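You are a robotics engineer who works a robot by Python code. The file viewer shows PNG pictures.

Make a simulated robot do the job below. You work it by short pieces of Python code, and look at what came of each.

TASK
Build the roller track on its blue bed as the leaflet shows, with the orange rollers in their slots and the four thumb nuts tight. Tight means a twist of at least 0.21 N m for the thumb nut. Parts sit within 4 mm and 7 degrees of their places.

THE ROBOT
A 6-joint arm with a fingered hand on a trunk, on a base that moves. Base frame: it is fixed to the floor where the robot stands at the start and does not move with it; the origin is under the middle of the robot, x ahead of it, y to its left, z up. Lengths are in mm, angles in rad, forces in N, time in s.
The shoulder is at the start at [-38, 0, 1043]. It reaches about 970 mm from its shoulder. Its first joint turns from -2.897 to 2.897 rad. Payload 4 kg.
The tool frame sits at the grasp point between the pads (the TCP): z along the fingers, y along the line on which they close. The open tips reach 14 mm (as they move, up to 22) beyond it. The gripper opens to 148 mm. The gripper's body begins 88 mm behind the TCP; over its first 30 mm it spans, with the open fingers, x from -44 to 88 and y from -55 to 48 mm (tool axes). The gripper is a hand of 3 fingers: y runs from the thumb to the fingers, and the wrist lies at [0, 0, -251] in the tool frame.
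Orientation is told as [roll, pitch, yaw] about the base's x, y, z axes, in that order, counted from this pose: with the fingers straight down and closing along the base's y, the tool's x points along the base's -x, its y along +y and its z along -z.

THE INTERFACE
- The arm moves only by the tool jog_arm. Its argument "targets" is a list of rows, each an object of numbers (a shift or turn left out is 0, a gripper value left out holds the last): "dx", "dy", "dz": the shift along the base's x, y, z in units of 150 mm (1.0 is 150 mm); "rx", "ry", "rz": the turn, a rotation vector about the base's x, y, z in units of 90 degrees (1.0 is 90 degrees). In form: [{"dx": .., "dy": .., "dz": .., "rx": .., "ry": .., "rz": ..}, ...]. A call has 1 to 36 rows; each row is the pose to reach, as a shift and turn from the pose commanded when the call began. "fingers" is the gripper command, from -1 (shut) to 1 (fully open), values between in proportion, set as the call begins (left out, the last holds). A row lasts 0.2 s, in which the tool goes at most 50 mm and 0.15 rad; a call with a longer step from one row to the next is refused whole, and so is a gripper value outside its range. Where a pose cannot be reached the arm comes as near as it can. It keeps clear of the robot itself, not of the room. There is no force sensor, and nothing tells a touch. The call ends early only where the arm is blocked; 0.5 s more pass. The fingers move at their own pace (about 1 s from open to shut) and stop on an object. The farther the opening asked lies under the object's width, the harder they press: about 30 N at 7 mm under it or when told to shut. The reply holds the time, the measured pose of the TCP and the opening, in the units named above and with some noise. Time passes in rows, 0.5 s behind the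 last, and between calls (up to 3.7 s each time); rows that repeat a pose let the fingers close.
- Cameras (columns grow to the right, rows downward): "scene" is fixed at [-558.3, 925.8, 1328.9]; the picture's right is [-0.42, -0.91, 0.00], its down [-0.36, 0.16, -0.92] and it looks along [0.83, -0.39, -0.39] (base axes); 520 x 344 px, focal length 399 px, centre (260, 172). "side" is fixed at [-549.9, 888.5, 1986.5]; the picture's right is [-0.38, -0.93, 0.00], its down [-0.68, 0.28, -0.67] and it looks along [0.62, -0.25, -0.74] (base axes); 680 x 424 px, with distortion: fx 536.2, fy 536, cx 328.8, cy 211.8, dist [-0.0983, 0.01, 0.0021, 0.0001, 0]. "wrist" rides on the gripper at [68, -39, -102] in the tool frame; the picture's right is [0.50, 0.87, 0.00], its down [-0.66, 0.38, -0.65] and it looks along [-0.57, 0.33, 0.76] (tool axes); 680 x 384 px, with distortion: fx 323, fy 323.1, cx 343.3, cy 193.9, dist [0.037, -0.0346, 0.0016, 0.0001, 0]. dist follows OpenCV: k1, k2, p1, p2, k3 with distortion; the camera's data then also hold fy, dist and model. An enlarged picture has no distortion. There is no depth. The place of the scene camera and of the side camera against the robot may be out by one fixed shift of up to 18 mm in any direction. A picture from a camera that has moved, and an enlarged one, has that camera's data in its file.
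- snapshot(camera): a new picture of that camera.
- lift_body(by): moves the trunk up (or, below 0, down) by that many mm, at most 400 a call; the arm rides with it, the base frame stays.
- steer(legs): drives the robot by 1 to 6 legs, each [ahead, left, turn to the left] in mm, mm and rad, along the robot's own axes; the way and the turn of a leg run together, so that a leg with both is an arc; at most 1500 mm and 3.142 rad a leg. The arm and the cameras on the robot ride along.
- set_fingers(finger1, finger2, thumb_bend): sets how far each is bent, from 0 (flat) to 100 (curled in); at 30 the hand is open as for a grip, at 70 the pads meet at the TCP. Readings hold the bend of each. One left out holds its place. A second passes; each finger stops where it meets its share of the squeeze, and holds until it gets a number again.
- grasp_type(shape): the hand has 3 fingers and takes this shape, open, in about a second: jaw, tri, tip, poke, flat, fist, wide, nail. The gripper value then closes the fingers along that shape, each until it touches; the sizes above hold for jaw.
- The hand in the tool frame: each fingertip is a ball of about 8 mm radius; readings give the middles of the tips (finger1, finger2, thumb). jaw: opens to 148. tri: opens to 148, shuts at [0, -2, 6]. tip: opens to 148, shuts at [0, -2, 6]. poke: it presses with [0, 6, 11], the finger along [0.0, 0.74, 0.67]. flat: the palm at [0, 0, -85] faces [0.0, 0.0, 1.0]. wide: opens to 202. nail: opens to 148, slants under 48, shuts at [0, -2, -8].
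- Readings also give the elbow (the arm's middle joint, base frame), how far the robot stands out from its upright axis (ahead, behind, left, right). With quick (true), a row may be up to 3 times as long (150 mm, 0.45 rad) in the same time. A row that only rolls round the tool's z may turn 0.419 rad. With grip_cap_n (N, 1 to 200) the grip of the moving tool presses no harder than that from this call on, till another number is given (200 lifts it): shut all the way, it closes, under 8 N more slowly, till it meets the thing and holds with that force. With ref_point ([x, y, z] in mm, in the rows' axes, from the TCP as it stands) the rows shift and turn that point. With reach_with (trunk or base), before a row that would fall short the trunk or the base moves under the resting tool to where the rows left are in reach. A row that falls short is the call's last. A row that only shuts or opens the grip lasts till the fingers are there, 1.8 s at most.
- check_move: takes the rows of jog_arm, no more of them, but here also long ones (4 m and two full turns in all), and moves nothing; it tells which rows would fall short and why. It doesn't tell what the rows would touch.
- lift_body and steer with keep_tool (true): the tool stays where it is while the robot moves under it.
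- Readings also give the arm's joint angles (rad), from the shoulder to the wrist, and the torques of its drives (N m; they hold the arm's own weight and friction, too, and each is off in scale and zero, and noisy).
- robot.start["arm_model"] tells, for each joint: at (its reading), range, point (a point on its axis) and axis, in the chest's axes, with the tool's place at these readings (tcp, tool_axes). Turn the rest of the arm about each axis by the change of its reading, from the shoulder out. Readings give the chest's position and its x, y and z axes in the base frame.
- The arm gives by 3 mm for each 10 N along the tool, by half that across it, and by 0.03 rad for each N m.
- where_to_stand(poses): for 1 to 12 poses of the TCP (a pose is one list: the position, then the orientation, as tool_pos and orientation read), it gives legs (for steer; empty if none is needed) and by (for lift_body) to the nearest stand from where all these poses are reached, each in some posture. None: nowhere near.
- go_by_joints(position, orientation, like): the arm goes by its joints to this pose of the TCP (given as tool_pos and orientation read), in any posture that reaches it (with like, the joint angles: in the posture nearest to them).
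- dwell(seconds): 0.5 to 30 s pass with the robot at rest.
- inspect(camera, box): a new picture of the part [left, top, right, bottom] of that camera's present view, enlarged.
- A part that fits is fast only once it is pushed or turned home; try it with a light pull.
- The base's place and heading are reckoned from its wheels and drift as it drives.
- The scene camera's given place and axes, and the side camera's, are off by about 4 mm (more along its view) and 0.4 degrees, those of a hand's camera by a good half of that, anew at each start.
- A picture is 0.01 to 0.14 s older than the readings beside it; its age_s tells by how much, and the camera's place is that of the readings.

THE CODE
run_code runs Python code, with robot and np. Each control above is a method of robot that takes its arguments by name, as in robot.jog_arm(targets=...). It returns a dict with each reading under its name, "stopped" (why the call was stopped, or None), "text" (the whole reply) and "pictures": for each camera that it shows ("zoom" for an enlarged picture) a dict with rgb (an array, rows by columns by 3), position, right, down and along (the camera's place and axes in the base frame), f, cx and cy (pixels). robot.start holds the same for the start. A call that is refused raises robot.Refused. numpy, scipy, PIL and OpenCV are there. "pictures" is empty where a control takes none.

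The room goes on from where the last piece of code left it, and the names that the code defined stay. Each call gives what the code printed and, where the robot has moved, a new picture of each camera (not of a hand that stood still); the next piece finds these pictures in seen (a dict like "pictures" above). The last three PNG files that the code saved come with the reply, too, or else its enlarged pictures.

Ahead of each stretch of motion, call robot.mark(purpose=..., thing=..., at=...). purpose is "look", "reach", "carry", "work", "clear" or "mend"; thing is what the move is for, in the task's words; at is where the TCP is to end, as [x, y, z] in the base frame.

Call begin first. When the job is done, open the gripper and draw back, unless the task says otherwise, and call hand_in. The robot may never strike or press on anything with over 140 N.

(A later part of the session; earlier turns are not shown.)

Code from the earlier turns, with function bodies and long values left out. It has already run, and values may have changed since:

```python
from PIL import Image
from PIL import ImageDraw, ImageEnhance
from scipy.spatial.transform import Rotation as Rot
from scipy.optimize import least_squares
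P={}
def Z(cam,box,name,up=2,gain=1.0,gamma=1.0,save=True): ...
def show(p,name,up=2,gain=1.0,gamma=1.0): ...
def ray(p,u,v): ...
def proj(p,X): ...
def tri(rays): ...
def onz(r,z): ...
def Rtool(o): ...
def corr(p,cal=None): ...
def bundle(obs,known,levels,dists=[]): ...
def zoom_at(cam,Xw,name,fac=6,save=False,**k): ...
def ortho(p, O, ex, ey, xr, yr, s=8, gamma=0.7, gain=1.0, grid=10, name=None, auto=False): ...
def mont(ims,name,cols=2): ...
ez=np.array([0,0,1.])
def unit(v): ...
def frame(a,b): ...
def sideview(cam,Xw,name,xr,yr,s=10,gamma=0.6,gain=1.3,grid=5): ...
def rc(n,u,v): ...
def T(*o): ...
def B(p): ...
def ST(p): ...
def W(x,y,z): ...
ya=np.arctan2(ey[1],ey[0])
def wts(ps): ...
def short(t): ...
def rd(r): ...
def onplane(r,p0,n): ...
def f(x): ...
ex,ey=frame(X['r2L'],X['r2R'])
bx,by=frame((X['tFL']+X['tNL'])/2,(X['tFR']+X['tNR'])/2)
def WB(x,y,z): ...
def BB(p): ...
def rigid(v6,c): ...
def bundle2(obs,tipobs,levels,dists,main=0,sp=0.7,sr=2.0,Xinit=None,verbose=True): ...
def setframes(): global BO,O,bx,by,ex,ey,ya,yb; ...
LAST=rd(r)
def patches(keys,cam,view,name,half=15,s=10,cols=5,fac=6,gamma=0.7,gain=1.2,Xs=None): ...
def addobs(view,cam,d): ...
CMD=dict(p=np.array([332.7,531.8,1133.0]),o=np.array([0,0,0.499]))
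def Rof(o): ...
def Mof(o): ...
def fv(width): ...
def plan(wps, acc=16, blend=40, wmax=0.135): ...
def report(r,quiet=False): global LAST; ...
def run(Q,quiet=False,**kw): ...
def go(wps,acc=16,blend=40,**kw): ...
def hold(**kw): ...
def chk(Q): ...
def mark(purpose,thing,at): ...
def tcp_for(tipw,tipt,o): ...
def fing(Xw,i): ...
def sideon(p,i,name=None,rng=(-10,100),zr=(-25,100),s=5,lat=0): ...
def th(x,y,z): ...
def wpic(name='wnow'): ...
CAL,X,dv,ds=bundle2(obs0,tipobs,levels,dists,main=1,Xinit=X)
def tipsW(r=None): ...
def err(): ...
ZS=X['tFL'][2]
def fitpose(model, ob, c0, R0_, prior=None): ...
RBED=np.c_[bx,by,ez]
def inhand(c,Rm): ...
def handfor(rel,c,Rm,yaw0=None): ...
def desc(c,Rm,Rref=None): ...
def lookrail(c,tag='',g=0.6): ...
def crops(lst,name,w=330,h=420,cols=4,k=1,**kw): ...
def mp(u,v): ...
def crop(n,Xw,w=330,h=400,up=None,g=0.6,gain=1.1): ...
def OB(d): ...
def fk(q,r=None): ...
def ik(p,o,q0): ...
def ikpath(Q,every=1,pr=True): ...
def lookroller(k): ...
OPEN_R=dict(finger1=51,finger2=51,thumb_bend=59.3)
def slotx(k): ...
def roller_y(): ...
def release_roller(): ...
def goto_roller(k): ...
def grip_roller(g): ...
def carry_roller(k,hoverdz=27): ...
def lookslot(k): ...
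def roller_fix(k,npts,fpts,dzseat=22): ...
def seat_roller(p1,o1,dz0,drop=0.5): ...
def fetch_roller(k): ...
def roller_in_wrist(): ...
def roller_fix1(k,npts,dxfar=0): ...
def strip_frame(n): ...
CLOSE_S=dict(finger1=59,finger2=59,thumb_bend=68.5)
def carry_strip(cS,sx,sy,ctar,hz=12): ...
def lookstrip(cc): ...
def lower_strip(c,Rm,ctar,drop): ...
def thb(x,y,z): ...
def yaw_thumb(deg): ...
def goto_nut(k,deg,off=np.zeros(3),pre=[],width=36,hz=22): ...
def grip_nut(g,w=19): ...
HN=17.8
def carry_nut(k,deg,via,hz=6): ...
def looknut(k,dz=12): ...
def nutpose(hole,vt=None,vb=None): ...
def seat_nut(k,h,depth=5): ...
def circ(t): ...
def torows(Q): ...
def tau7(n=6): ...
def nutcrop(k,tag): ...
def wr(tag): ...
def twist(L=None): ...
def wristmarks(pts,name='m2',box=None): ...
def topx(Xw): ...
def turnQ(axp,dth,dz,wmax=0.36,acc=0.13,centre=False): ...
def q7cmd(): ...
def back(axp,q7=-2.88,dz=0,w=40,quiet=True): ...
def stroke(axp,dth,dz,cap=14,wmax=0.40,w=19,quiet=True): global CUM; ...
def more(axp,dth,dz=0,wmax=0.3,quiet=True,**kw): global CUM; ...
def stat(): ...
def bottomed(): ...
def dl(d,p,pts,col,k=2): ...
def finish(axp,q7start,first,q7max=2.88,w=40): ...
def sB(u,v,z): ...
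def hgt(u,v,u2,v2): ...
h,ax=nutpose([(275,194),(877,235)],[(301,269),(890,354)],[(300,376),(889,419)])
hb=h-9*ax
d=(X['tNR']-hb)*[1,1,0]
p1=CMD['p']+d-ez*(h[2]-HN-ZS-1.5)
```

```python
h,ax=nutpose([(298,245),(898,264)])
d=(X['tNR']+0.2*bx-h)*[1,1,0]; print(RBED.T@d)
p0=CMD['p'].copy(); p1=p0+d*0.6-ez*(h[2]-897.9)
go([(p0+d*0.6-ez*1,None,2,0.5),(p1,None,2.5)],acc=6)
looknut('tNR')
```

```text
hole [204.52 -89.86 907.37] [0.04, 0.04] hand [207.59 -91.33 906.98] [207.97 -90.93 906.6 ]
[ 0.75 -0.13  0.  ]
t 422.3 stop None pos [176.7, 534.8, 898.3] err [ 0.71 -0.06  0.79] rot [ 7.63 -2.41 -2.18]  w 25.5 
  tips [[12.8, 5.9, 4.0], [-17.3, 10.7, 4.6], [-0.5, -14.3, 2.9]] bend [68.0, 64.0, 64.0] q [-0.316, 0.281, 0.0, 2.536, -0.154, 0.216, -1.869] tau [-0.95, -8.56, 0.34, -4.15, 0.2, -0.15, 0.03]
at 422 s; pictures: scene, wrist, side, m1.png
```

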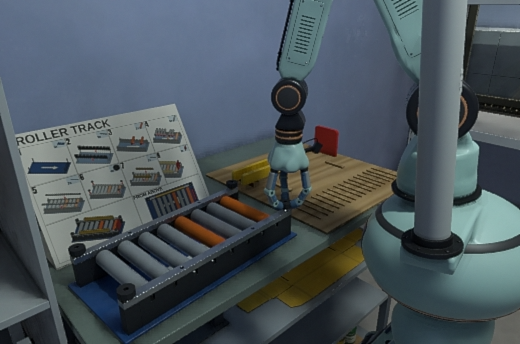

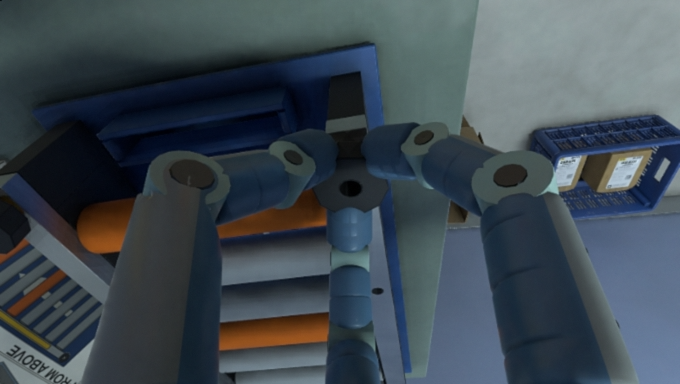

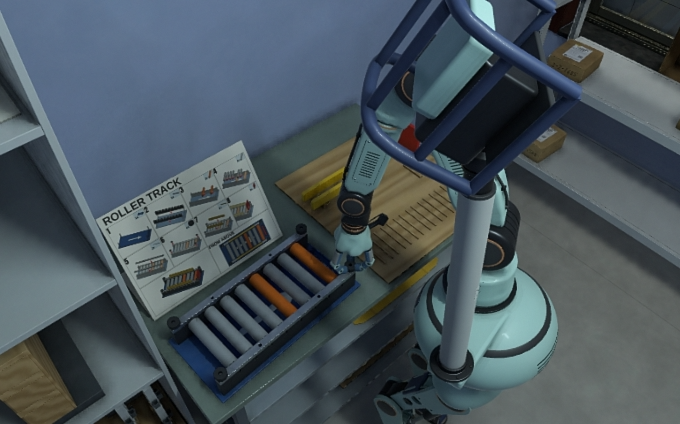

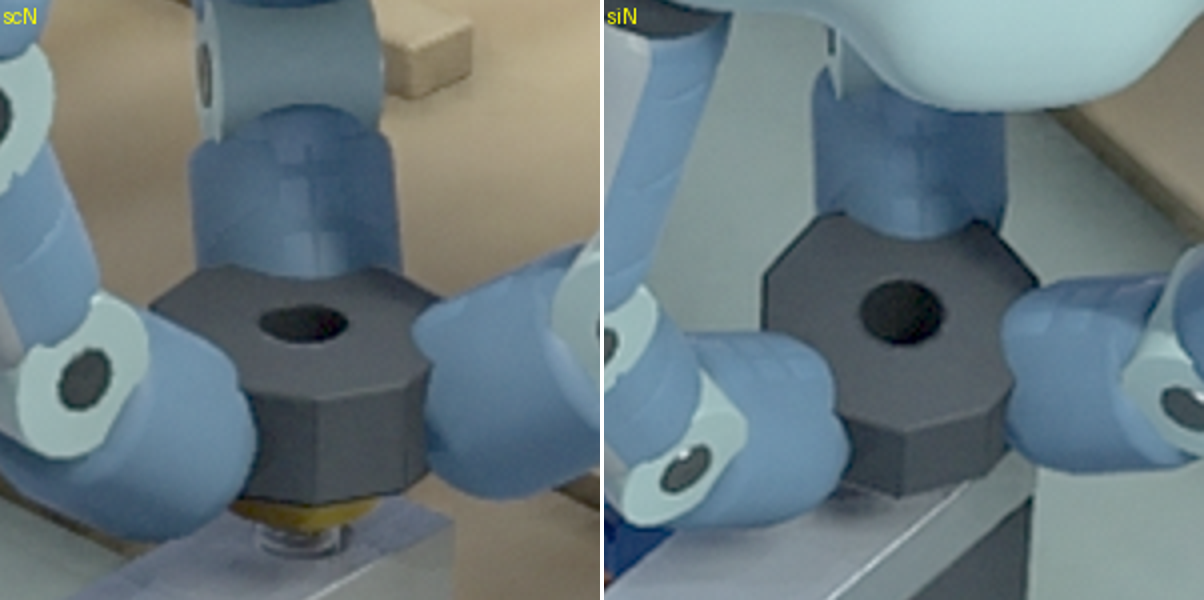

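```python
h,ax=nutpose([(304,324),(902,312)])
Q7REF=(LAST['joint angles'][6],CMD['o'][2]); CUM=0
AXP=WB(205.3,-89.9,ZS)
t=robot.check_move(targets=torows(turnQ(AXP,-(2.88-q7cmd()),-1.3)))['text']; print(t)
assert 'every row is in reach' in t
mark('work','thumb nut',AXP+ez*4)
L=[]
more(AXP,2.86-q7cmd(),-1.3,wmax=0.38,grip_cap_n=14); L.append(nutcrop('tNR','s'))
for i in range(3):
    back(AXP,-2.86,w=40); L.append(nutcrop('tNR','b%d'%i))
    stroke(AXP,5.72,-1.0)
    if bottomed(): break
L.append(nutcrop('tNR','s2'))
crops(L,'m1',w=200,h=200,k=2,cols=3,g=0.55,gain=1.2); print(CMD)
```

```text
hole [205.21 -90.22 898.69] [0.09, 0.09] hand [208.04 -91.41 897.51] [208.37 -90.77 898.3 ]
every row is in reach
fingertips at the last pose, as now bent (base frame): [[190.0, 528.0, 892.0], [160.0, 534.0, 892.0], [185.0, 551.0, 893.0]]
t 425.7 cum 4.73 q7 2.824 tau7 -0.01 tau2 -9.59 twist [-2.7  5.   1.6] err [-0.43 -0.47  0.79] w 24.0
t 434.0 cum 10.45 q7 2.847 tau7 -0.04 tau2 -10.17 twist [ 0.2  4.6 -0.6] err [ 1.47 -0.07 -0.91] w 26.2
t 442.4 cum 16.17 q7 2.857 tau7 0.07 tau2 -9.12 twist [-2.1  0.2  0.6] err [1.17 0.03 0.99] w 25.6
t 450.5 cum 21.89 q7 2.845 tau7 -0.03 tau2 -10.45 twist [0.9 0.5 0.3] err [ 0.17  0.23 -1.91] w 31.9
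{'p': array([176.33, 537.97, 893.21]), 'o': array([ 0.  ,  0.  , -3.46])}
at 451 s; pictures: scene, wrist, side, m1.png
```

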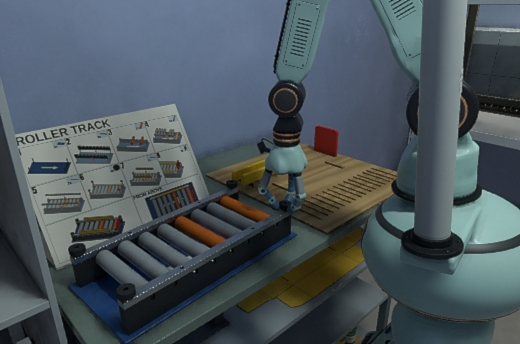

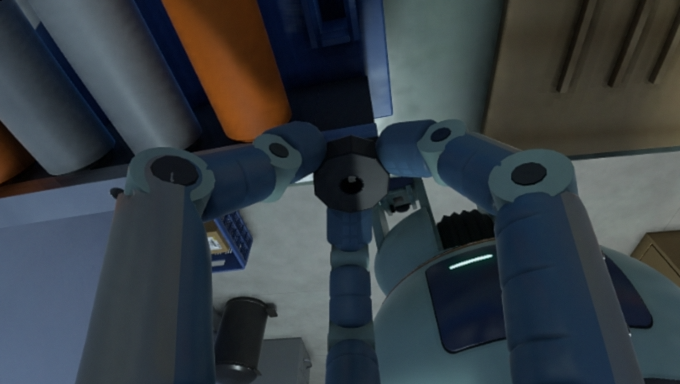

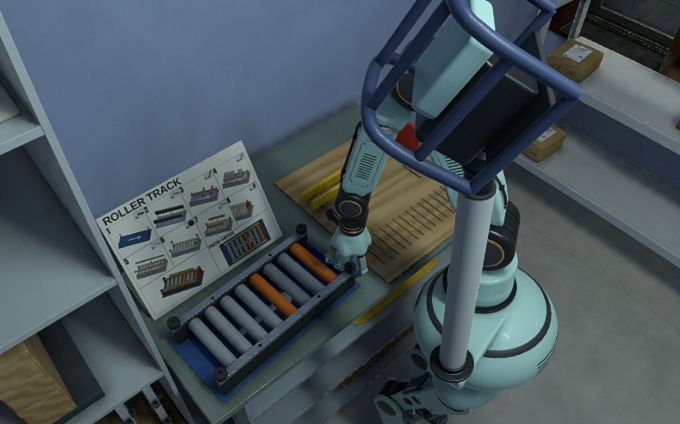

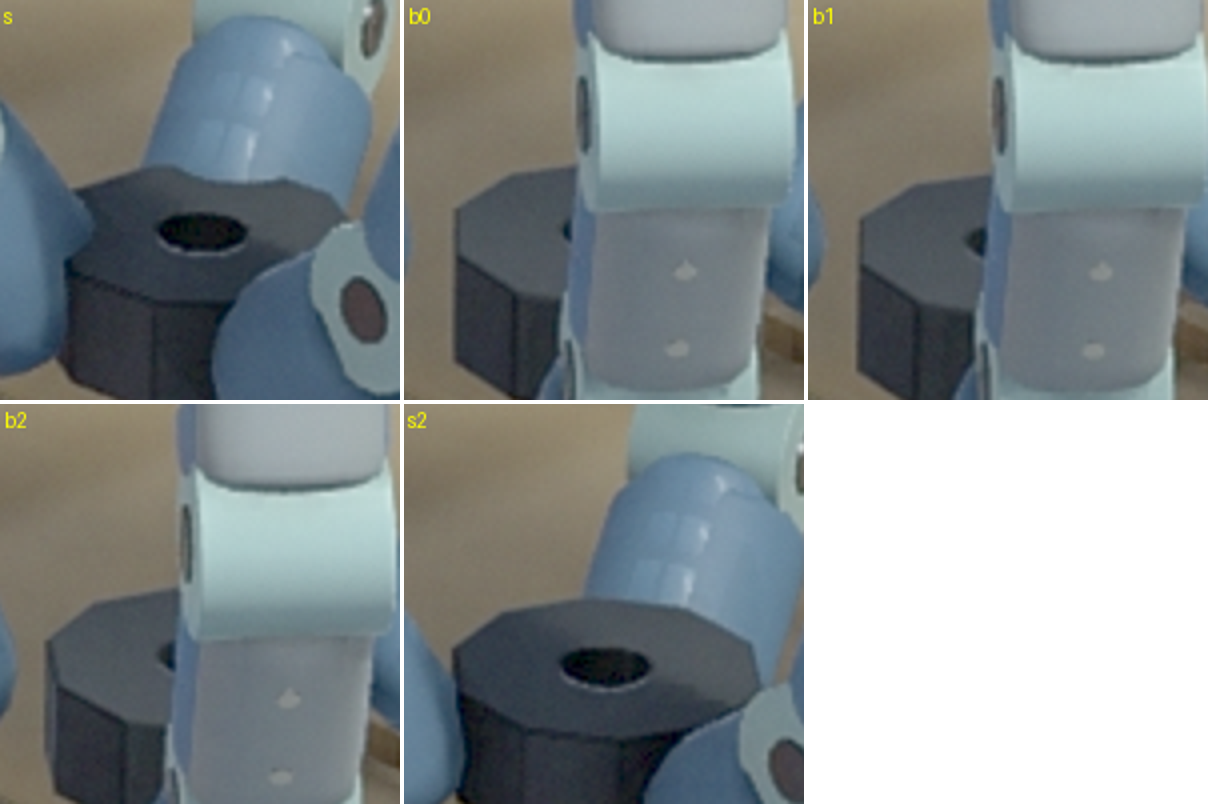

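```python
back(AXP,-2.86,w=40)
stroke(AXP,5.1,-0.8)
finish(AXP,-0.6,0.45 if bottomed() else 0.9)
looknut('tNR',dz=0)
```

```text
t 457.9 cum 26.99 q7 2.22 tau7 0.01 tau2 -10.07 twist [-5.2  1.3 -2.3] err [ 0.47  0.63 -0.81] w 28.3
t 462.1 cum 27.89 q7 0.304 tau7 0.24 tau2 -10.65 twist [-7.7 -7.9  0. ] err [ 0.77 -1.47 -1.31] w 28.5
t 462.9 cum 28.16 q7 0.578 tau7 0.34 tau2 -10.29 twist [-7.7 -7.9  0. ] err [ 0.67 -3.27 -2.21] w 28.2
t 463.7 cum 28.33 q7 0.789 tau7 0.15 tau2 -10.1 twist [-9.6 -6.7  0. ] err [-1.03 -0.77 -0.81] w 28.2
t 464.8 cum 28.68 q7 1.127 tau7 0.45 tau2 -11.18 twist [-21. -16.   0.] err [-0.33  0.73 -1.71] w 28.1
at 465 s; pictures: scene, wrist, side, m1.png
```

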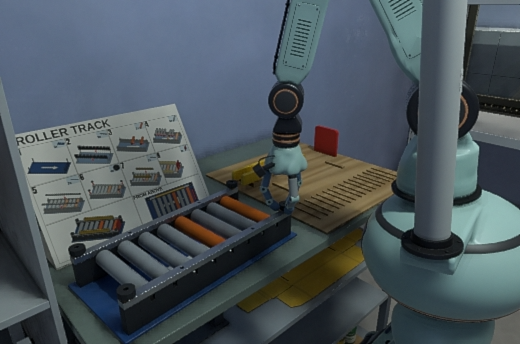

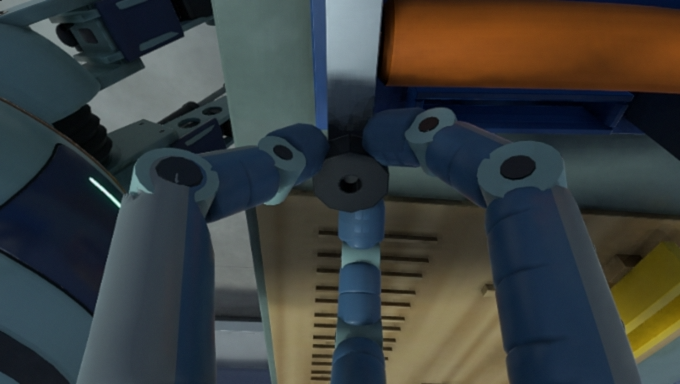

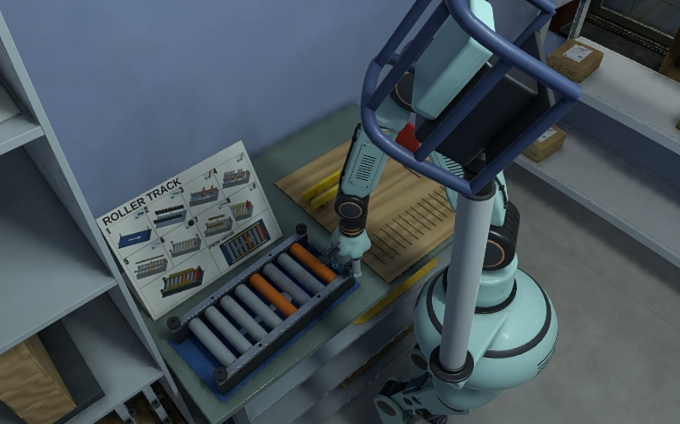

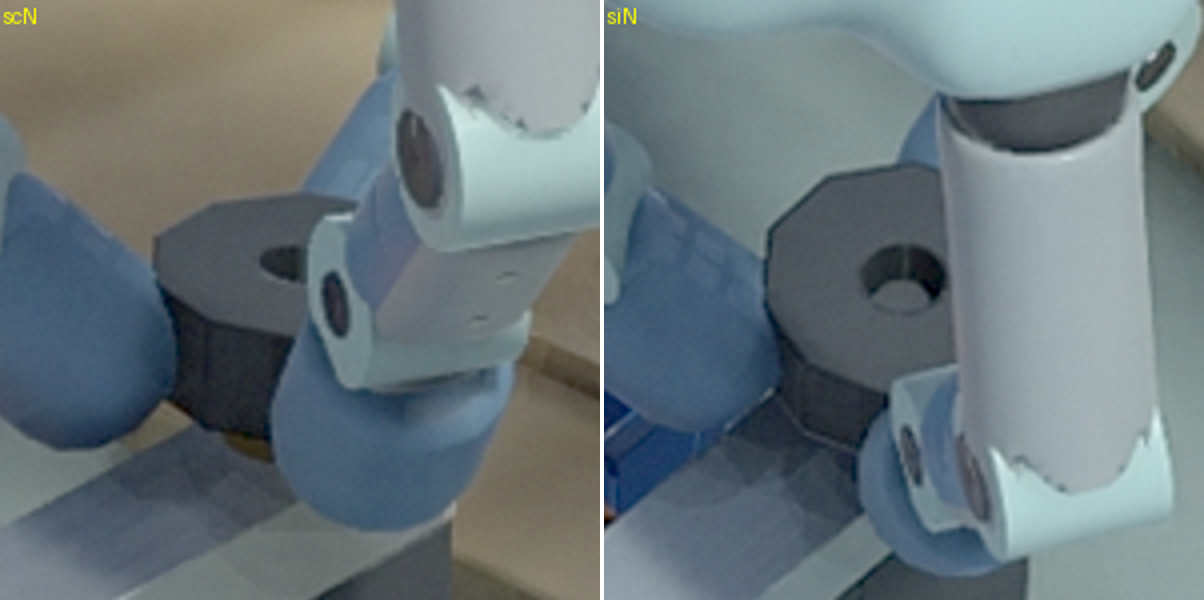

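```python
print(OPEN_R,CLOSE_S,[k for k in X])
Z('scene',[120,130,215,230],'lf',gamma=0.7)
Z('scene',[60,195,140,250],'lf2',gamma=0.7)
```

```text
{'finger1': 51, 'finger2': 51, 'thumb_bend': 59.3} {'finger1': 59, 'finger2': 59, 'thumb_bend': 68.5} ['r1L', 'r2L', 'r1R', 'r2R', 's1L', 's2L', 's1l', 's2l', 's1r', 's2r', 's1R', 's2R', 'nA', 'nB', 'nC', 'nD', 'tFR', 'tNR', 'tFL', 'tNL', 'aTip', 'aWF', 'aWN', 'aNF', 'aNN', 'aTF', 'aTN', 'lfBL', 'j1', 'j2', 'j3', 'sc1', 'sc2', 'sc3', 'sc4', 'k1', 'k2', 'k3', 'k4', 'k5', 'k6', 'k7']
at 465 s; pictures: lf.png, lf2.png
```

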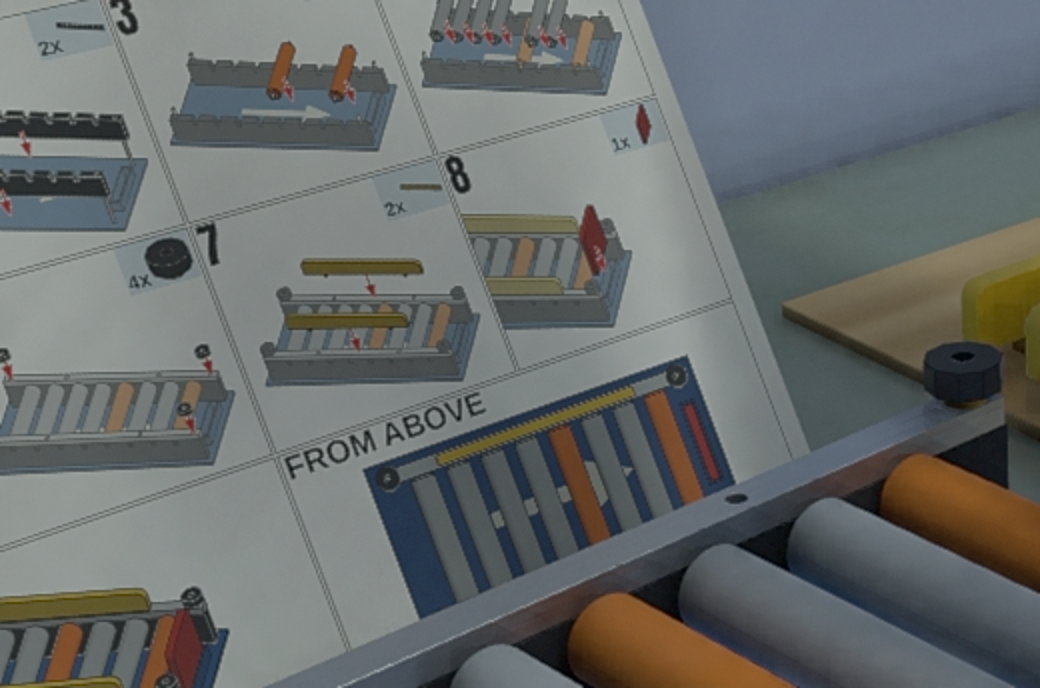

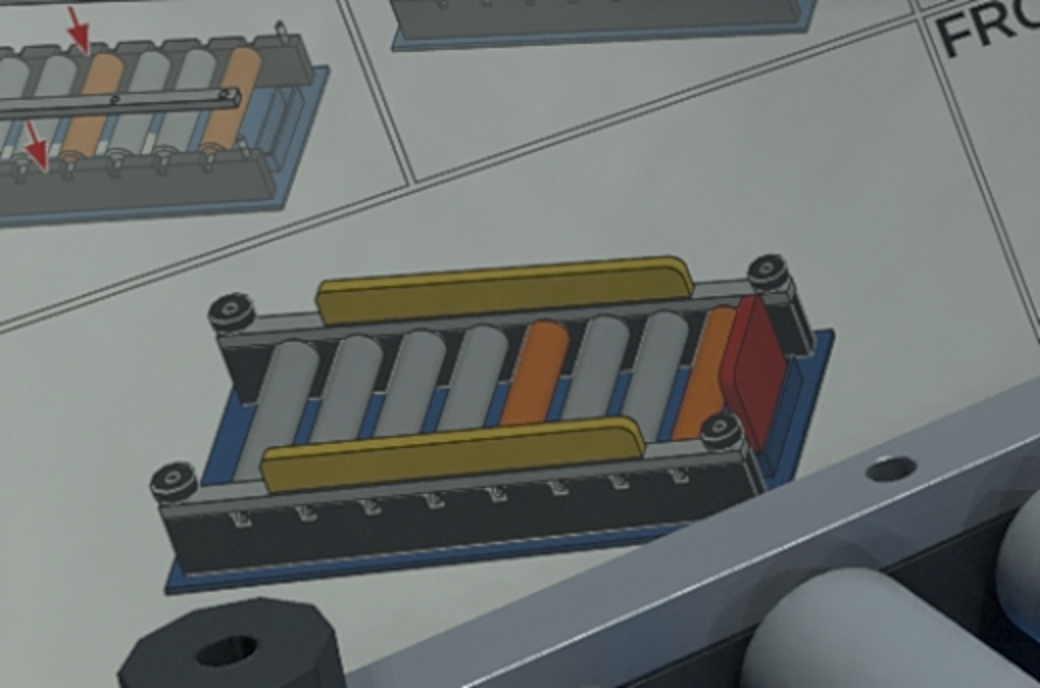

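```python
for k,(x,y) in dict(hFL=(-94,90),hFR=(94,90),hNL=(-94,-90),hNR=(94,-90)).items(): X[k]=WB(x,y,875)
patches(['hFL','hFR','hNL','hNR'],'scene','g','m1',half=15,s=10,cols=4)
patches(['hFL','hFR','hNL','hNR'],'side','g','m2',half=15,s=10,cols=4)
```

```text
at 465 s; pictures: m1.png, m2.png
```

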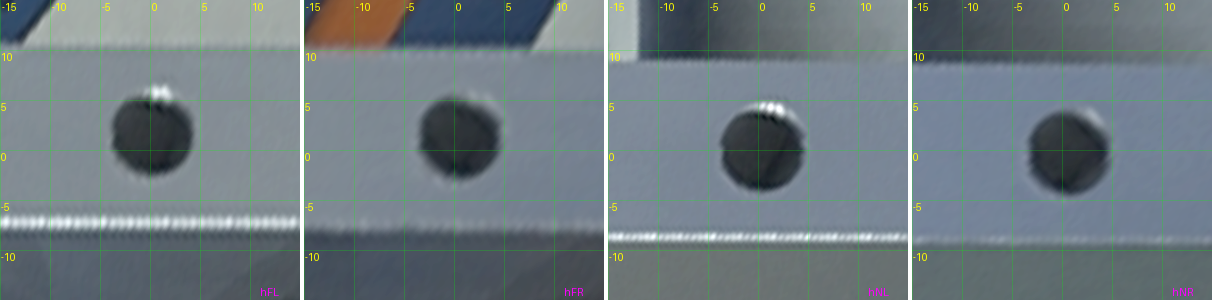

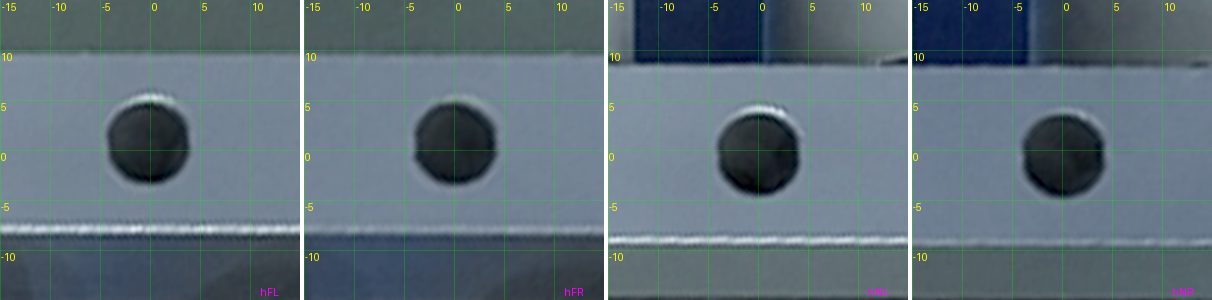

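```python
offs={'hFL':((0.2,1.5),(-0.2,0.7)),'hFR':((0.5,1.3),(0.1,0.7)),'hNL':((0.4,0.1),(0.1,-0.4)),'hNR':((0.7,-0.2),(0.2,-0.6))}
HP={}
for k,(a,b) in offs.items():
    rs=[]
    for cam,o in(('scene',a),('side',b)):
        c=P[f'g_{cam}_{k}']['ocam']['position']; rs.append((c,unit(X[k]+bx*o[0]+by*o[1]-c)))
    HP[k]=tri(rs)[0]; print(k,BB(HP[k]))
p0=CMD['p'].copy()
mark('clear','thumb nut',p0+ez*35)
report(robot.set_fingers(**OPEN_R))
yG=ya-np.pi/2; gG=W(123.4,-109.8-3.6,848.5); hov=gG+ez*28
Q=plan([(p0+ez*17,None,10,5),(p0+ez*48+ex*8,None,28),(hov+ez*32-ex*10-ey*8,[0,0,yG],45),(hov,[0,0,yG],14)],blend=45); q=ikpath(Q,pr=False); print(len(Q),q[-1],CMD['o'],yG)
mark('reach','yellow guide',gG); run(Q)
def wristover(box,lines,name='m1'):
    Z('wrist',box,'wN',save=False); p=P['wN']; im=Image.fromarray((255*(p['rgb']/255.)**0.6).astype('uint8')); im=im.resize((im.width*2,im.height*2),Image.BICUBIC); d=ImageDraw.Draw(im)
    for l in lines: dl(d,p,l,'red')
    im.save(name+'.png')
wristover([100,0,600,282],[[W(x,y,853) for x in np.linspace(-10,255,8)] for y in(-115.3,-104.3,-71,-60)])
```

```text
hFL [-94.45  90.16 875.86]
hFR [ 93.8   90.33 875.6 ]
hNL [-94.12 -90.71 875.69]
hNR [ 93.93 -90.92 875.64]
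t 465.9 stop None pos [175.7, 536.7, 893.1] err [-0.63 -1.27  0.79] rot [-7.19 -1.12 -3.18]  w 46.6 
  tips [[38.2, 20.6, 6.5], [-36.4, 22.7, 5.7], [-0.5, -28.1, 5.0]] bend [51.0, 51.0, 59.0] q [-0.328, 0.304, 0.0, 2.52, -0.185, 0.222, 1.133] tau [-0.82, -10.08, 0.21, -3.41, 0.09, -0.06, 0.0]
13 [ 0.36  0.67  0.    1.73  0.07  0.63 -0.24] [ 0.    0.   -1.69] -1.246940874230275
t 469.0 stop None pos [497.6, 393.2, 875.4] err [ 0.64 -2.33 -1.1 ] rot [-6.01 -0.96  0.94]  w 47.1 
  tips [[38.2, 20.6, 6.5], [-38.2, 22.3, 5.9], [-0.5, -28.1, 5.0]] bend [51.0, 51.0, 59.0] q [0.363, 0.679, 0.0, 1.73, 0.058, 0.632, -0.23] tau [0.08, -15.66, -0.13, -5.8, 0.08, -0.08, 0.05]
at 469 s; pictures: scene, wrist, side, m1.png
```

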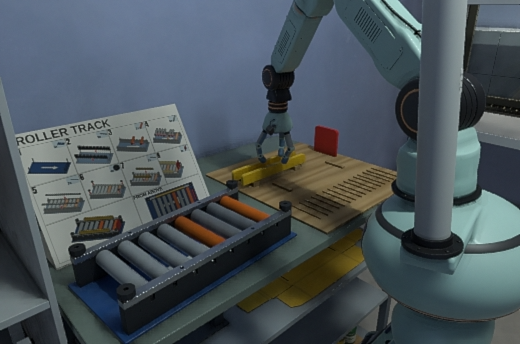

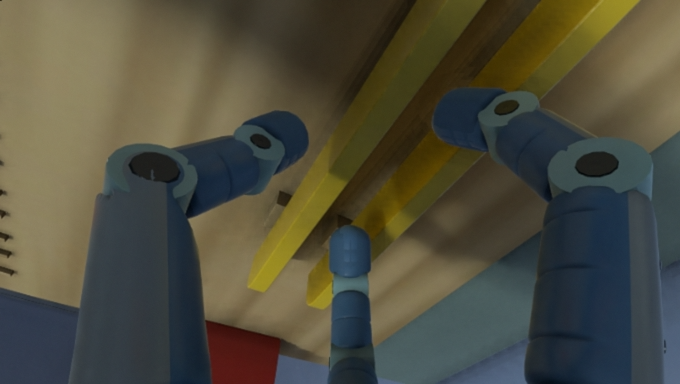

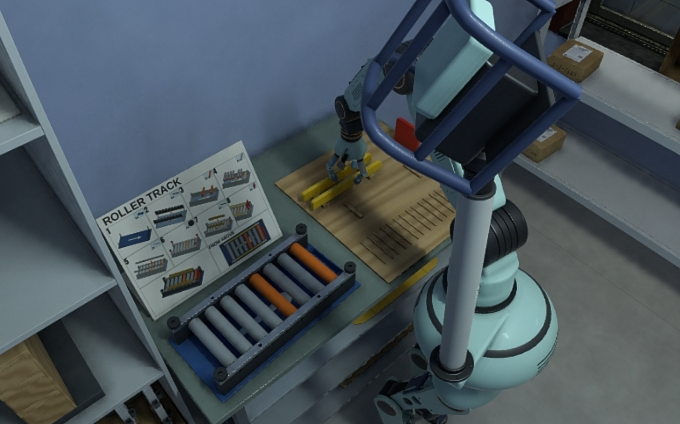

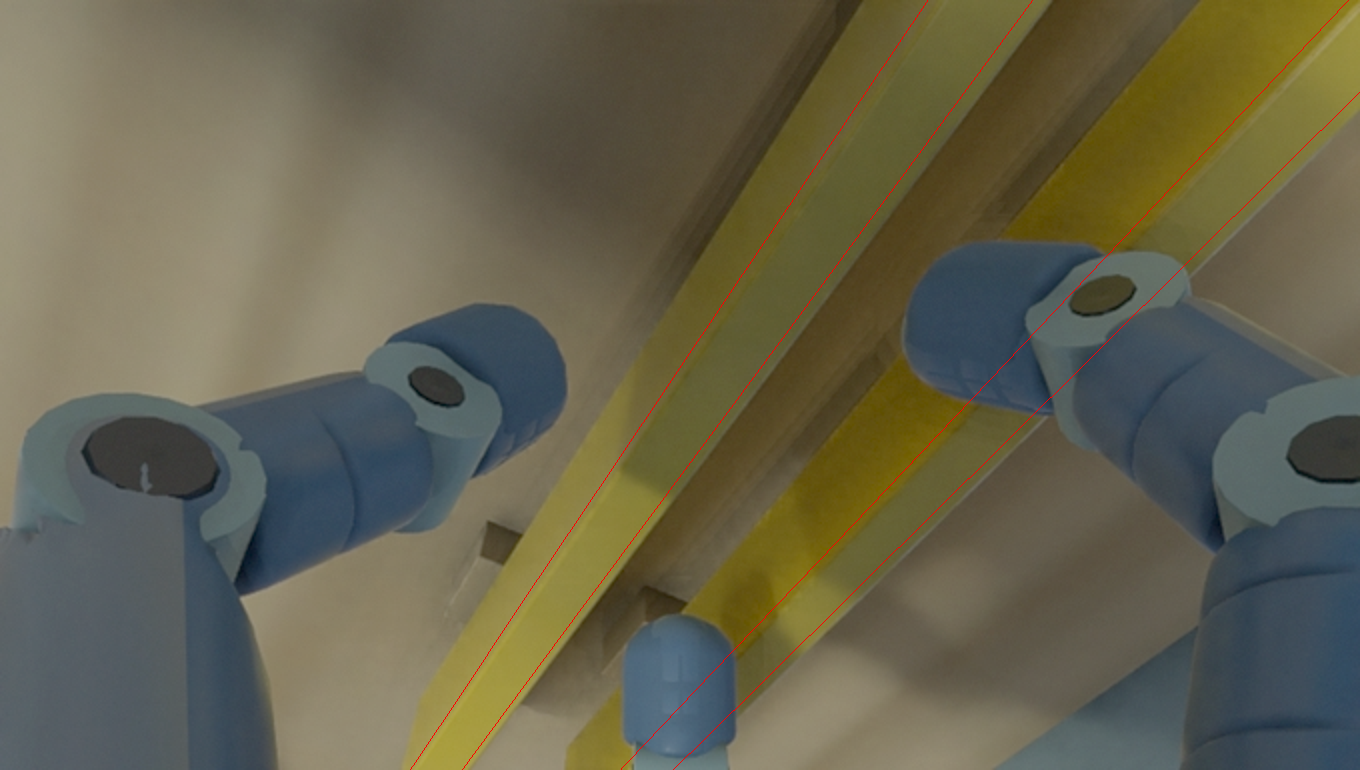

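```python
tcp=np.array(P['wN']['position'])-Mof(CMD['o'])@np.array([67.5,-39,-100.5])
e1=[B(onz(rc('wN',*uv),853)) for uv in[(1052,0),(665,513),(478,765)]]; e0=[B(onz(rc('wN',*uv),853)) for uv in[(940,0),(622,468),(423,765)]]
print(np.array(e1),np.array(e0),B(tcp),B(CMD['p']))
yc=(np.mean([e[1] for e in e1])+np.mean([e[1] for e in e0]))/2; c=yc-B(tcp)[1]; print('c',c)
gG=gG+ey*np.clip(c-3.8,-2.5,2.5)
go([(gG+ez*20,None,8,2),(gG,None,7)])
assert err()[2]<3
CLOSE_G=dict(finger1=61,finger2=61,thumb_bend=71.2)
report(robot.set_fingers(**CLOSE_G))
```

```text
[[  52.06 -102.24  853.  ]
 [ 145.64 -102.37  853.  ]
 [ 236.28 -101.84  853.  ]] [[  58.83 -114.03  853.  ]
 [ 140.53 -113.97  853.  ]
 [ 242.85 -113.31  853.  ]] [ 123.44 -112.05  875.9 ] [ 123.4 -113.4  876.5]
c 4.087661689804719
t 470.2 stop None pos [498.7, 396.0, 848.9] err [1.47 0.38 0.4 ] rot [-6.01 -0.96  0.94]  w 47.1 
  tips [[38.2, 20.6, 6.5], [-38.2, 22.3, 5.9], [-0.5, -28.1, 5.0]] bend [51.0, 51.0, 59.0] q [0.36, 0.733, 0.0, 1.723, 0.059, 0.585, -0.232] tau [0.1, -15.71, 0.44, -5.98, 0.12, -0.04, -0.06]
t 471.5 stop None pos [498.5, 396.0, 848.5] err [1.27 0.38 0.  ] rot [-6.01 -0.96  0.94]  w 16.6 
  tips [[21.9, 16.0, 5.9], [-22.2, 14.6, 6.2], [0.6, -8.4, 4.8]] bend [60.0, 60.0, 69.0] q [0.36, 0.733, 0.0, 1.723, 0.061, 0.583, -0.234] tau [0.43, -16.35, 0.13, -6.06, 0.07, -0.01, -0.01]
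at 471 s; pictures: scene, wrist, side
```

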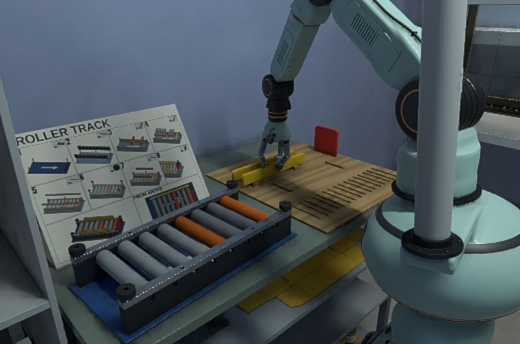

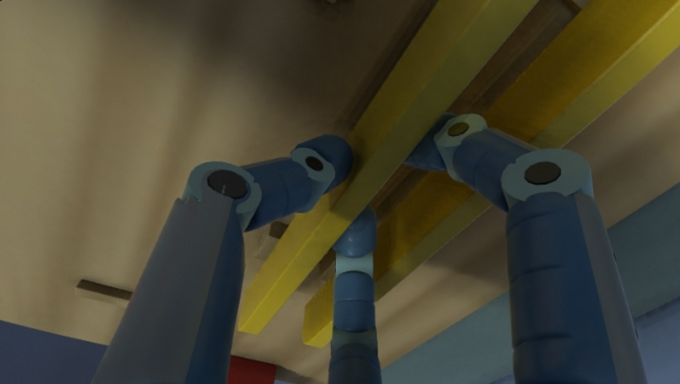

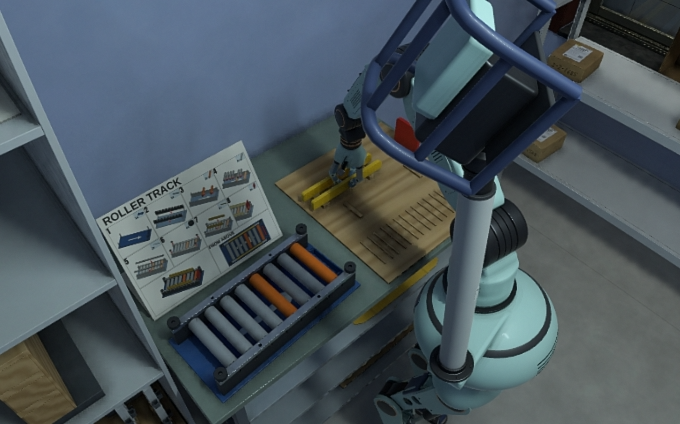

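```python
def carry_guide(cg,ctar,via,hz=6):
    # cg: middle of the guide's bottom face now; ctar: where it is to go
    rel=inhand(cg,np.c_[ex,ey,ez]); hov,oh=handfor(rel,ctar+ez*(13.5+hz),RBED); p0=CMD['p'].copy()
    mark('carry','yellow guide',hov-ez*(13.5+hz))
    Q=plan([(p0+ez*20,None,8,4),(p0+ez*100,None,26),(via,(CMD['o']+oh)/2,38),(hov+ez*29+bx*12,oh,38),(hov,oh,12)],acc=11,blend=45); q=ikpath(Q,pr=False); print('rows',len(Q),q[:,3].max(),q[:,5].min())
    run(Q)
def lookguide(ctar,dz=10,w=260,h=260):
    lst=[]
    for s,nm in((-94,'L'),(94,'R')):
        for cam in['scene','side']:
            zoom_at(cam,ctar+bx*s+ez*dz,cam[:2]+nm); lst.append((cam[:2]+nm,ctar+bx*s+ez*dz))
    crops(lst,'m1',w=w,h=h,k=2,cols=2,g=0.6,gain=1.1)
gF=(HP['hFL']+HP['hFR'])/2; gN=(HP['hNL']+HP['hNR'])/2
cg=CMD['p']+ey*3.5; cg[2]=821.5
carry_guide(cg,gF,W(-80,-178,951))
lookguide(gF)
```

```text
rows 21 1.9462502665843753 0.5931055972257937
t 476.2 stop None pos [260.8, 794.6, 924.1] err [ 0.17 -1.01  1.87] rot [0.16 2.23 1.28]  w 15.7 
  tips [[21.2, 14.3, 6.2], [-21.8, 14.3, 6.0], [0.6, -8.4, 4.8]] bend [60.0, 60.0, 69.0] q [-0.536, 0.648, 0.0, 1.627, -0.079, 0.777, 0.695] tau [-1.34, -15.98, 0.05, -7.24, 0.14, -0.06, 0.02]
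at 476 s; pictures: scene, wrist, side, m1.png
```

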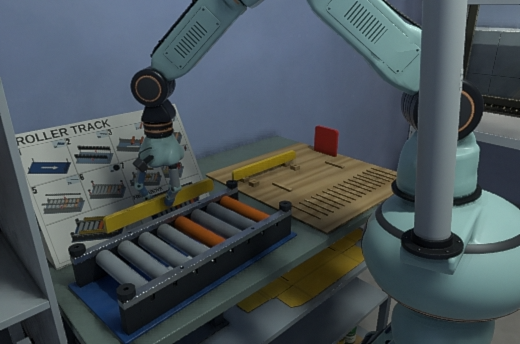

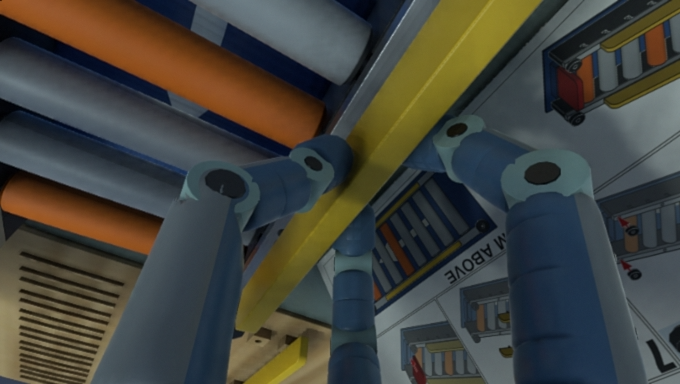

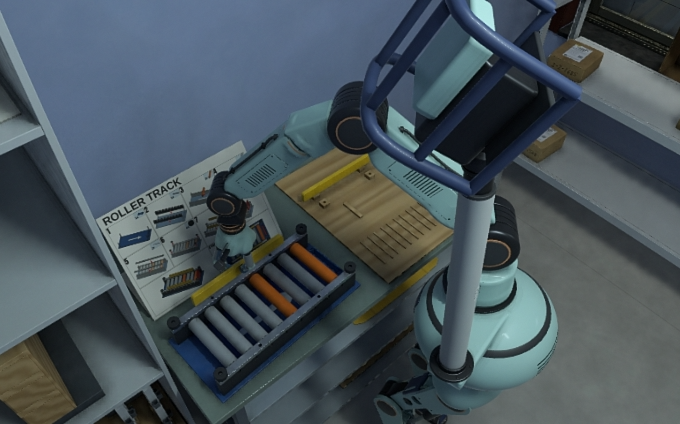

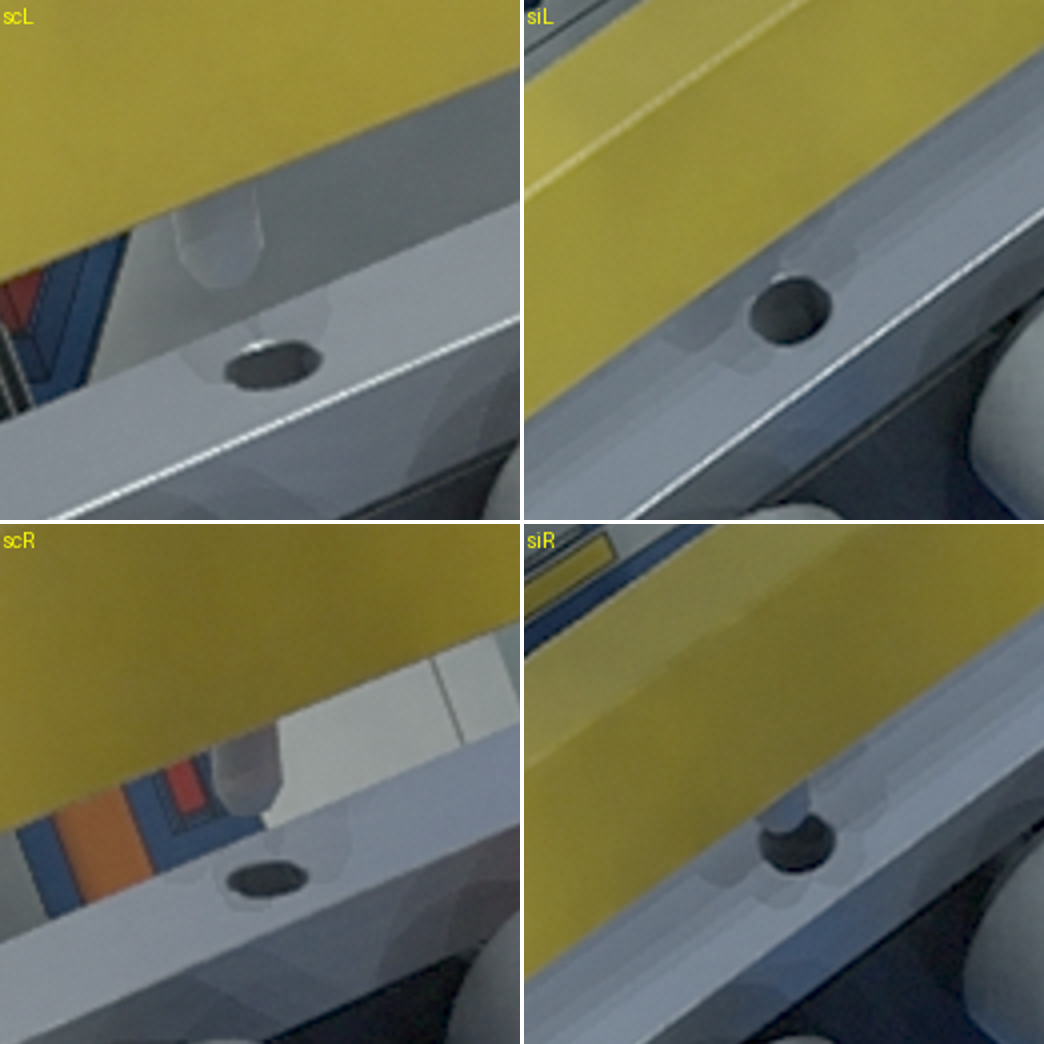

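```python
crops([(n,gF+bx*s+ez*26) for n,s in[('scL',-94),('siL',-94),('scR',94),('siR',94)]],'m1',w=300,h=340,k=2,cols=2,g=0.6,gain=1.1)
```

```text
at 476 s; pictures: m1.png
```

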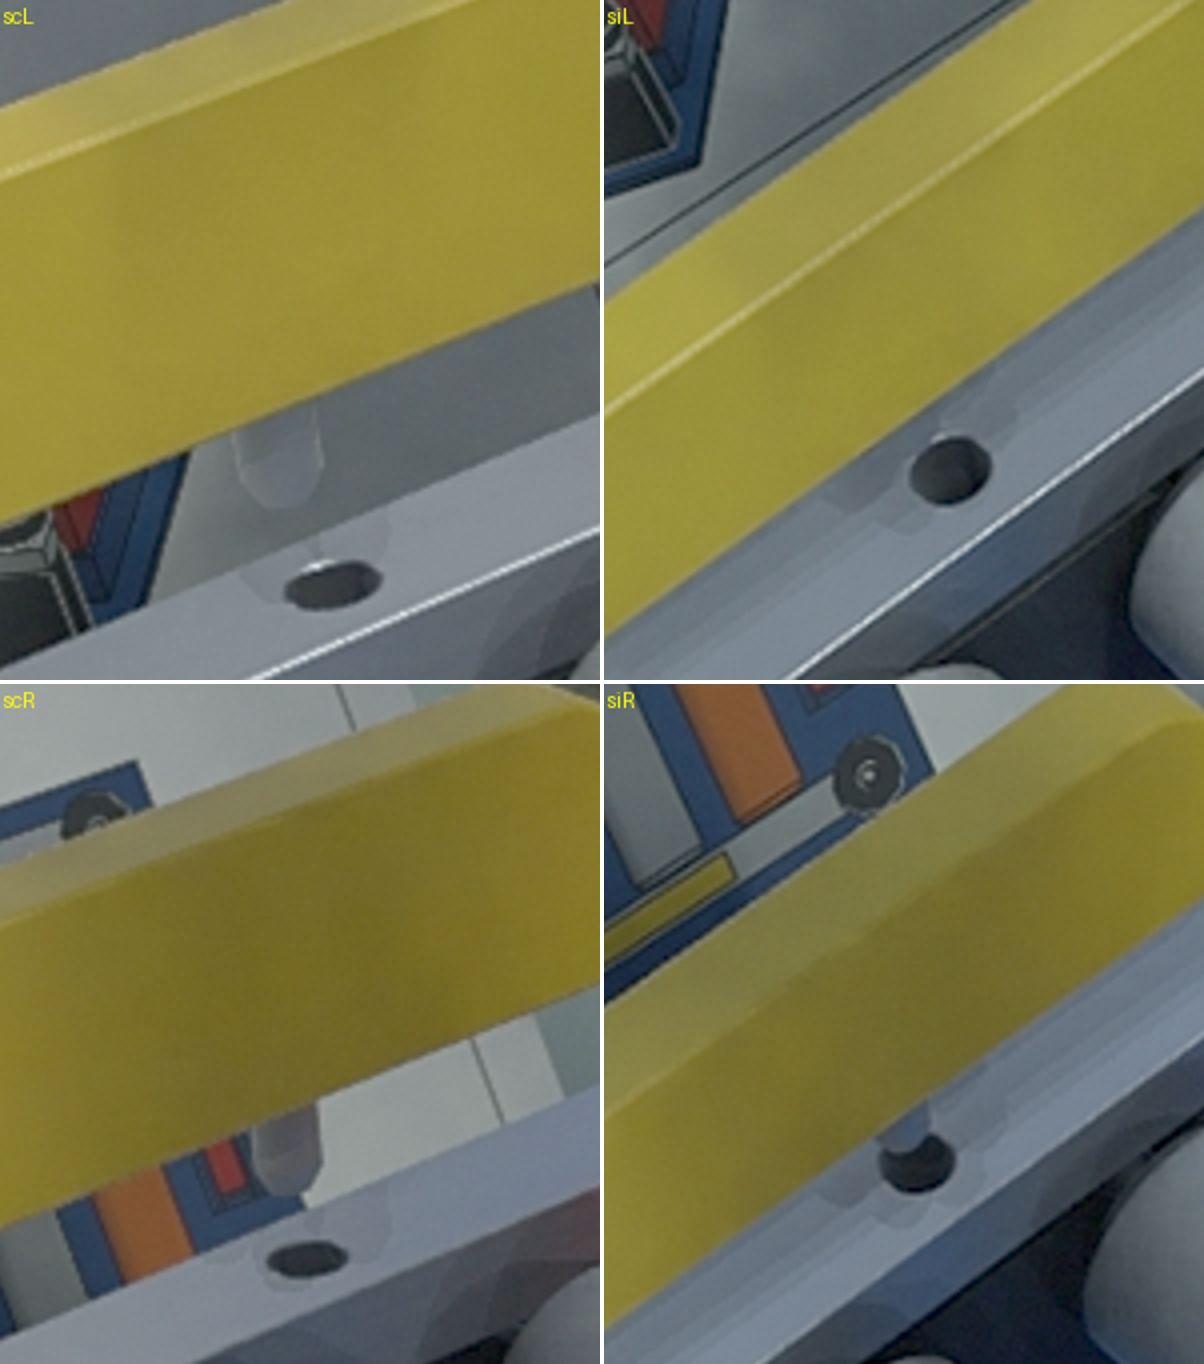

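```python
from scipy.ndimage import map_coordinates, gaussian_filter
def edgepts(n,A,Bp,sign,N=9,rng=7):
    # yellow-mask edge near the line A-Bp (pixel coords of picture n), searched along v; sign=+1: yellow below
    a=P[n]['rgb'].astype(float); ym=gaussian_filter(((a[...,0]+a[...,1])/2-a[...,2])/(a.sum(2)/3+15),0.7); out=[]
    for t in np.linspace(0.05,0.95,N):
        u,v=A+(Bp-A)*t; vs=np.arange(v-rng,v+rng,0.1)
        if not(3<u<a.shape[1]-3 and rng<v<a.shape[0]-rng): continue
        s=np.mean([map_coordinates(ym,[vs-0.5+du*(Bp-A)[1]/(Bp-A)[0],np.full_like(vs,u-0.5+du)],order=1) for du in(-2,-1,0,1,2)],0)
        gr=gaussian_filter(np.gradient(s),4)*sign; out.append((u,vs[np.argmax(gr)]))
    return out
GD=[5.65,31.5,12.0]
def fitguide(c0,R0_,pts,crease=[],free=False,names=('scL','siL','scR','siR'),it=2):
    global GD
    c,Rm=c0.copy(),R0_.copy()
    for k in range(it):
        obs=[]
        for n in names:
            p=corr(P[n]); s=-94 if n[2]=='L' else 94
            for key,y,z,sg in(('tb',GD[0],GD[1],1),('bf',-GD[0],0,-1)):
                A,Bp=[proj(p,c+Rm@np.array([s+dx,y,z]))[0] for dx in(-30,30)]
                for u,v in edgepts(n,A,Bp,sg,rng=14 if k==0 else 4): obs.append((key,ray(p,u,v)))
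        obs+=[('tf',rc(*mp(*uv))) for uv in crease]
        pr=[(s,dz,rc(*mp(*uv))) for s,dz,uv in pts]
        def res(x):
            R_=Rot.from_rotvec(x[3:6]/1000).as_matrix()@Rm; cc=c+x[:3]; t,H,Lp=x[6:9]; r=[]
            for key,(o,d) in obs:
                q=cc+R_@np.array({'tb':(0,t,H),'bf':(0,-t,0),'tf':(0,-t+0.15,H-0.15)}[key]); nn=unit(np.cross(R_[:,0],d)); r.append((q-o)@nn*(2 if key=='tf' else 1))
            for s,dz,(o,d) in pr:
                q=cc+R_@np.array([s,0,-Lp+dz]); w=q-o; w=w-d*(w@d); hdir=unit(np.cross(ez,d)); r+=[2*w@hdir,w@np.cross(d,hdir)*(1.0 if dz==0 else 0.0)]
            return np.r_[r,(x[6:9]-GD)*(0.05 if free else 100)]
        s=least_squares(res,np.r_[np.zeros(6),GD],loss='soft_l1',f_scale=0.2)
        c=c+s.x[:3]; Rm=Rot.from_rotvec(s.x[3:6]/1000).as_matrix()@Rm
        if free: GD=list(s.x[6:9])
    print('rms',np.sqrt(np.mean(s.fun**2)).round(2),np.round(s.fun[len(obs):-3],2),'dims',np.round(s.x[6:9],2)); print(desc(c,Rm))
    for sx_ in(-94,94): print('tip',BB(c+Rm@np.array([sx_,0,-GD[2]])))
    return c,Rm
R0=Rot.from_rotvec(RBED@np.array([0,0,-0.015])).as_matrix()@RBED
cG,RG=fitguide(gF+ez*20.5+by*1.5,R0,[(-94,0,(282,498)),(-94,4,(280,452)),(94,0,(287,1187)),(94,4,(287,1152)),(94,0,(903,1138))],crease=[(0,176),(472,0),(604,412),(1190,0),(0,922),(560,712)],free=True,it=3)
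```

```text
rms 0.23 [-0.82  0.03  0.09 -0.   -0.46 -0.11  0.16  0.    0.57  0.1 ] dims [ 5.73 31.29 11.48]
bed xyz [ -4.04  88.53 898.18]  roll,pitch,yaw deg [-1.88  0.25 -0.49]
tip [-98.09  88.97 887.1 ]
tip [ 89.9   87.35 886.31]
at 476 s; pictures: none, as the robot has not moved
```

```python
def Rholes(a,b):
    u=unit((b-a)*[1,1,0]); return np.c_[u,np.cross(ez,u),ez]
RF=Rholes(HP['hFL'],HP['hFR']); RN=Rholes(HP['hNL'],HP['hNR'])
rel=inhand(cG,RG); p1,o1=handfor(rel,gF+ez*(11.5+1.5),RF); print(RBED.T@(p1-CMD['p']),np.degrees(o1-CMD['o']))
go([(p1+ez*3,o1,4,1.5),(p1,o1,2.5)],acc=6)
lookguide(gF,dz=8)
```

```text
[ 3.64  0.96 -9.5 ] [ 0.5  -1.83  0.54]
t 477.3 stop None pos [262.7, 792.4, 912.8] err [-0.21 -0.22  0.07] rot [-1.59  2.35 -3.13]  w 15.7 
  tips [[21.2, 14.3, 6.2], [-21.8, 14.3, 6.0], [0.6, -8.4, 4.8]] bend [60.0, 60.0, 69.0] q [-0.539, 0.653, 0.0, 1.656, -0.119, 0.721, 0.724] tau [-1.49, -15.96, -0.22, -7.23, 0.02, -0.09, 0.0]
at 477 s; pictures: scene, wrist, side, m1.png
```

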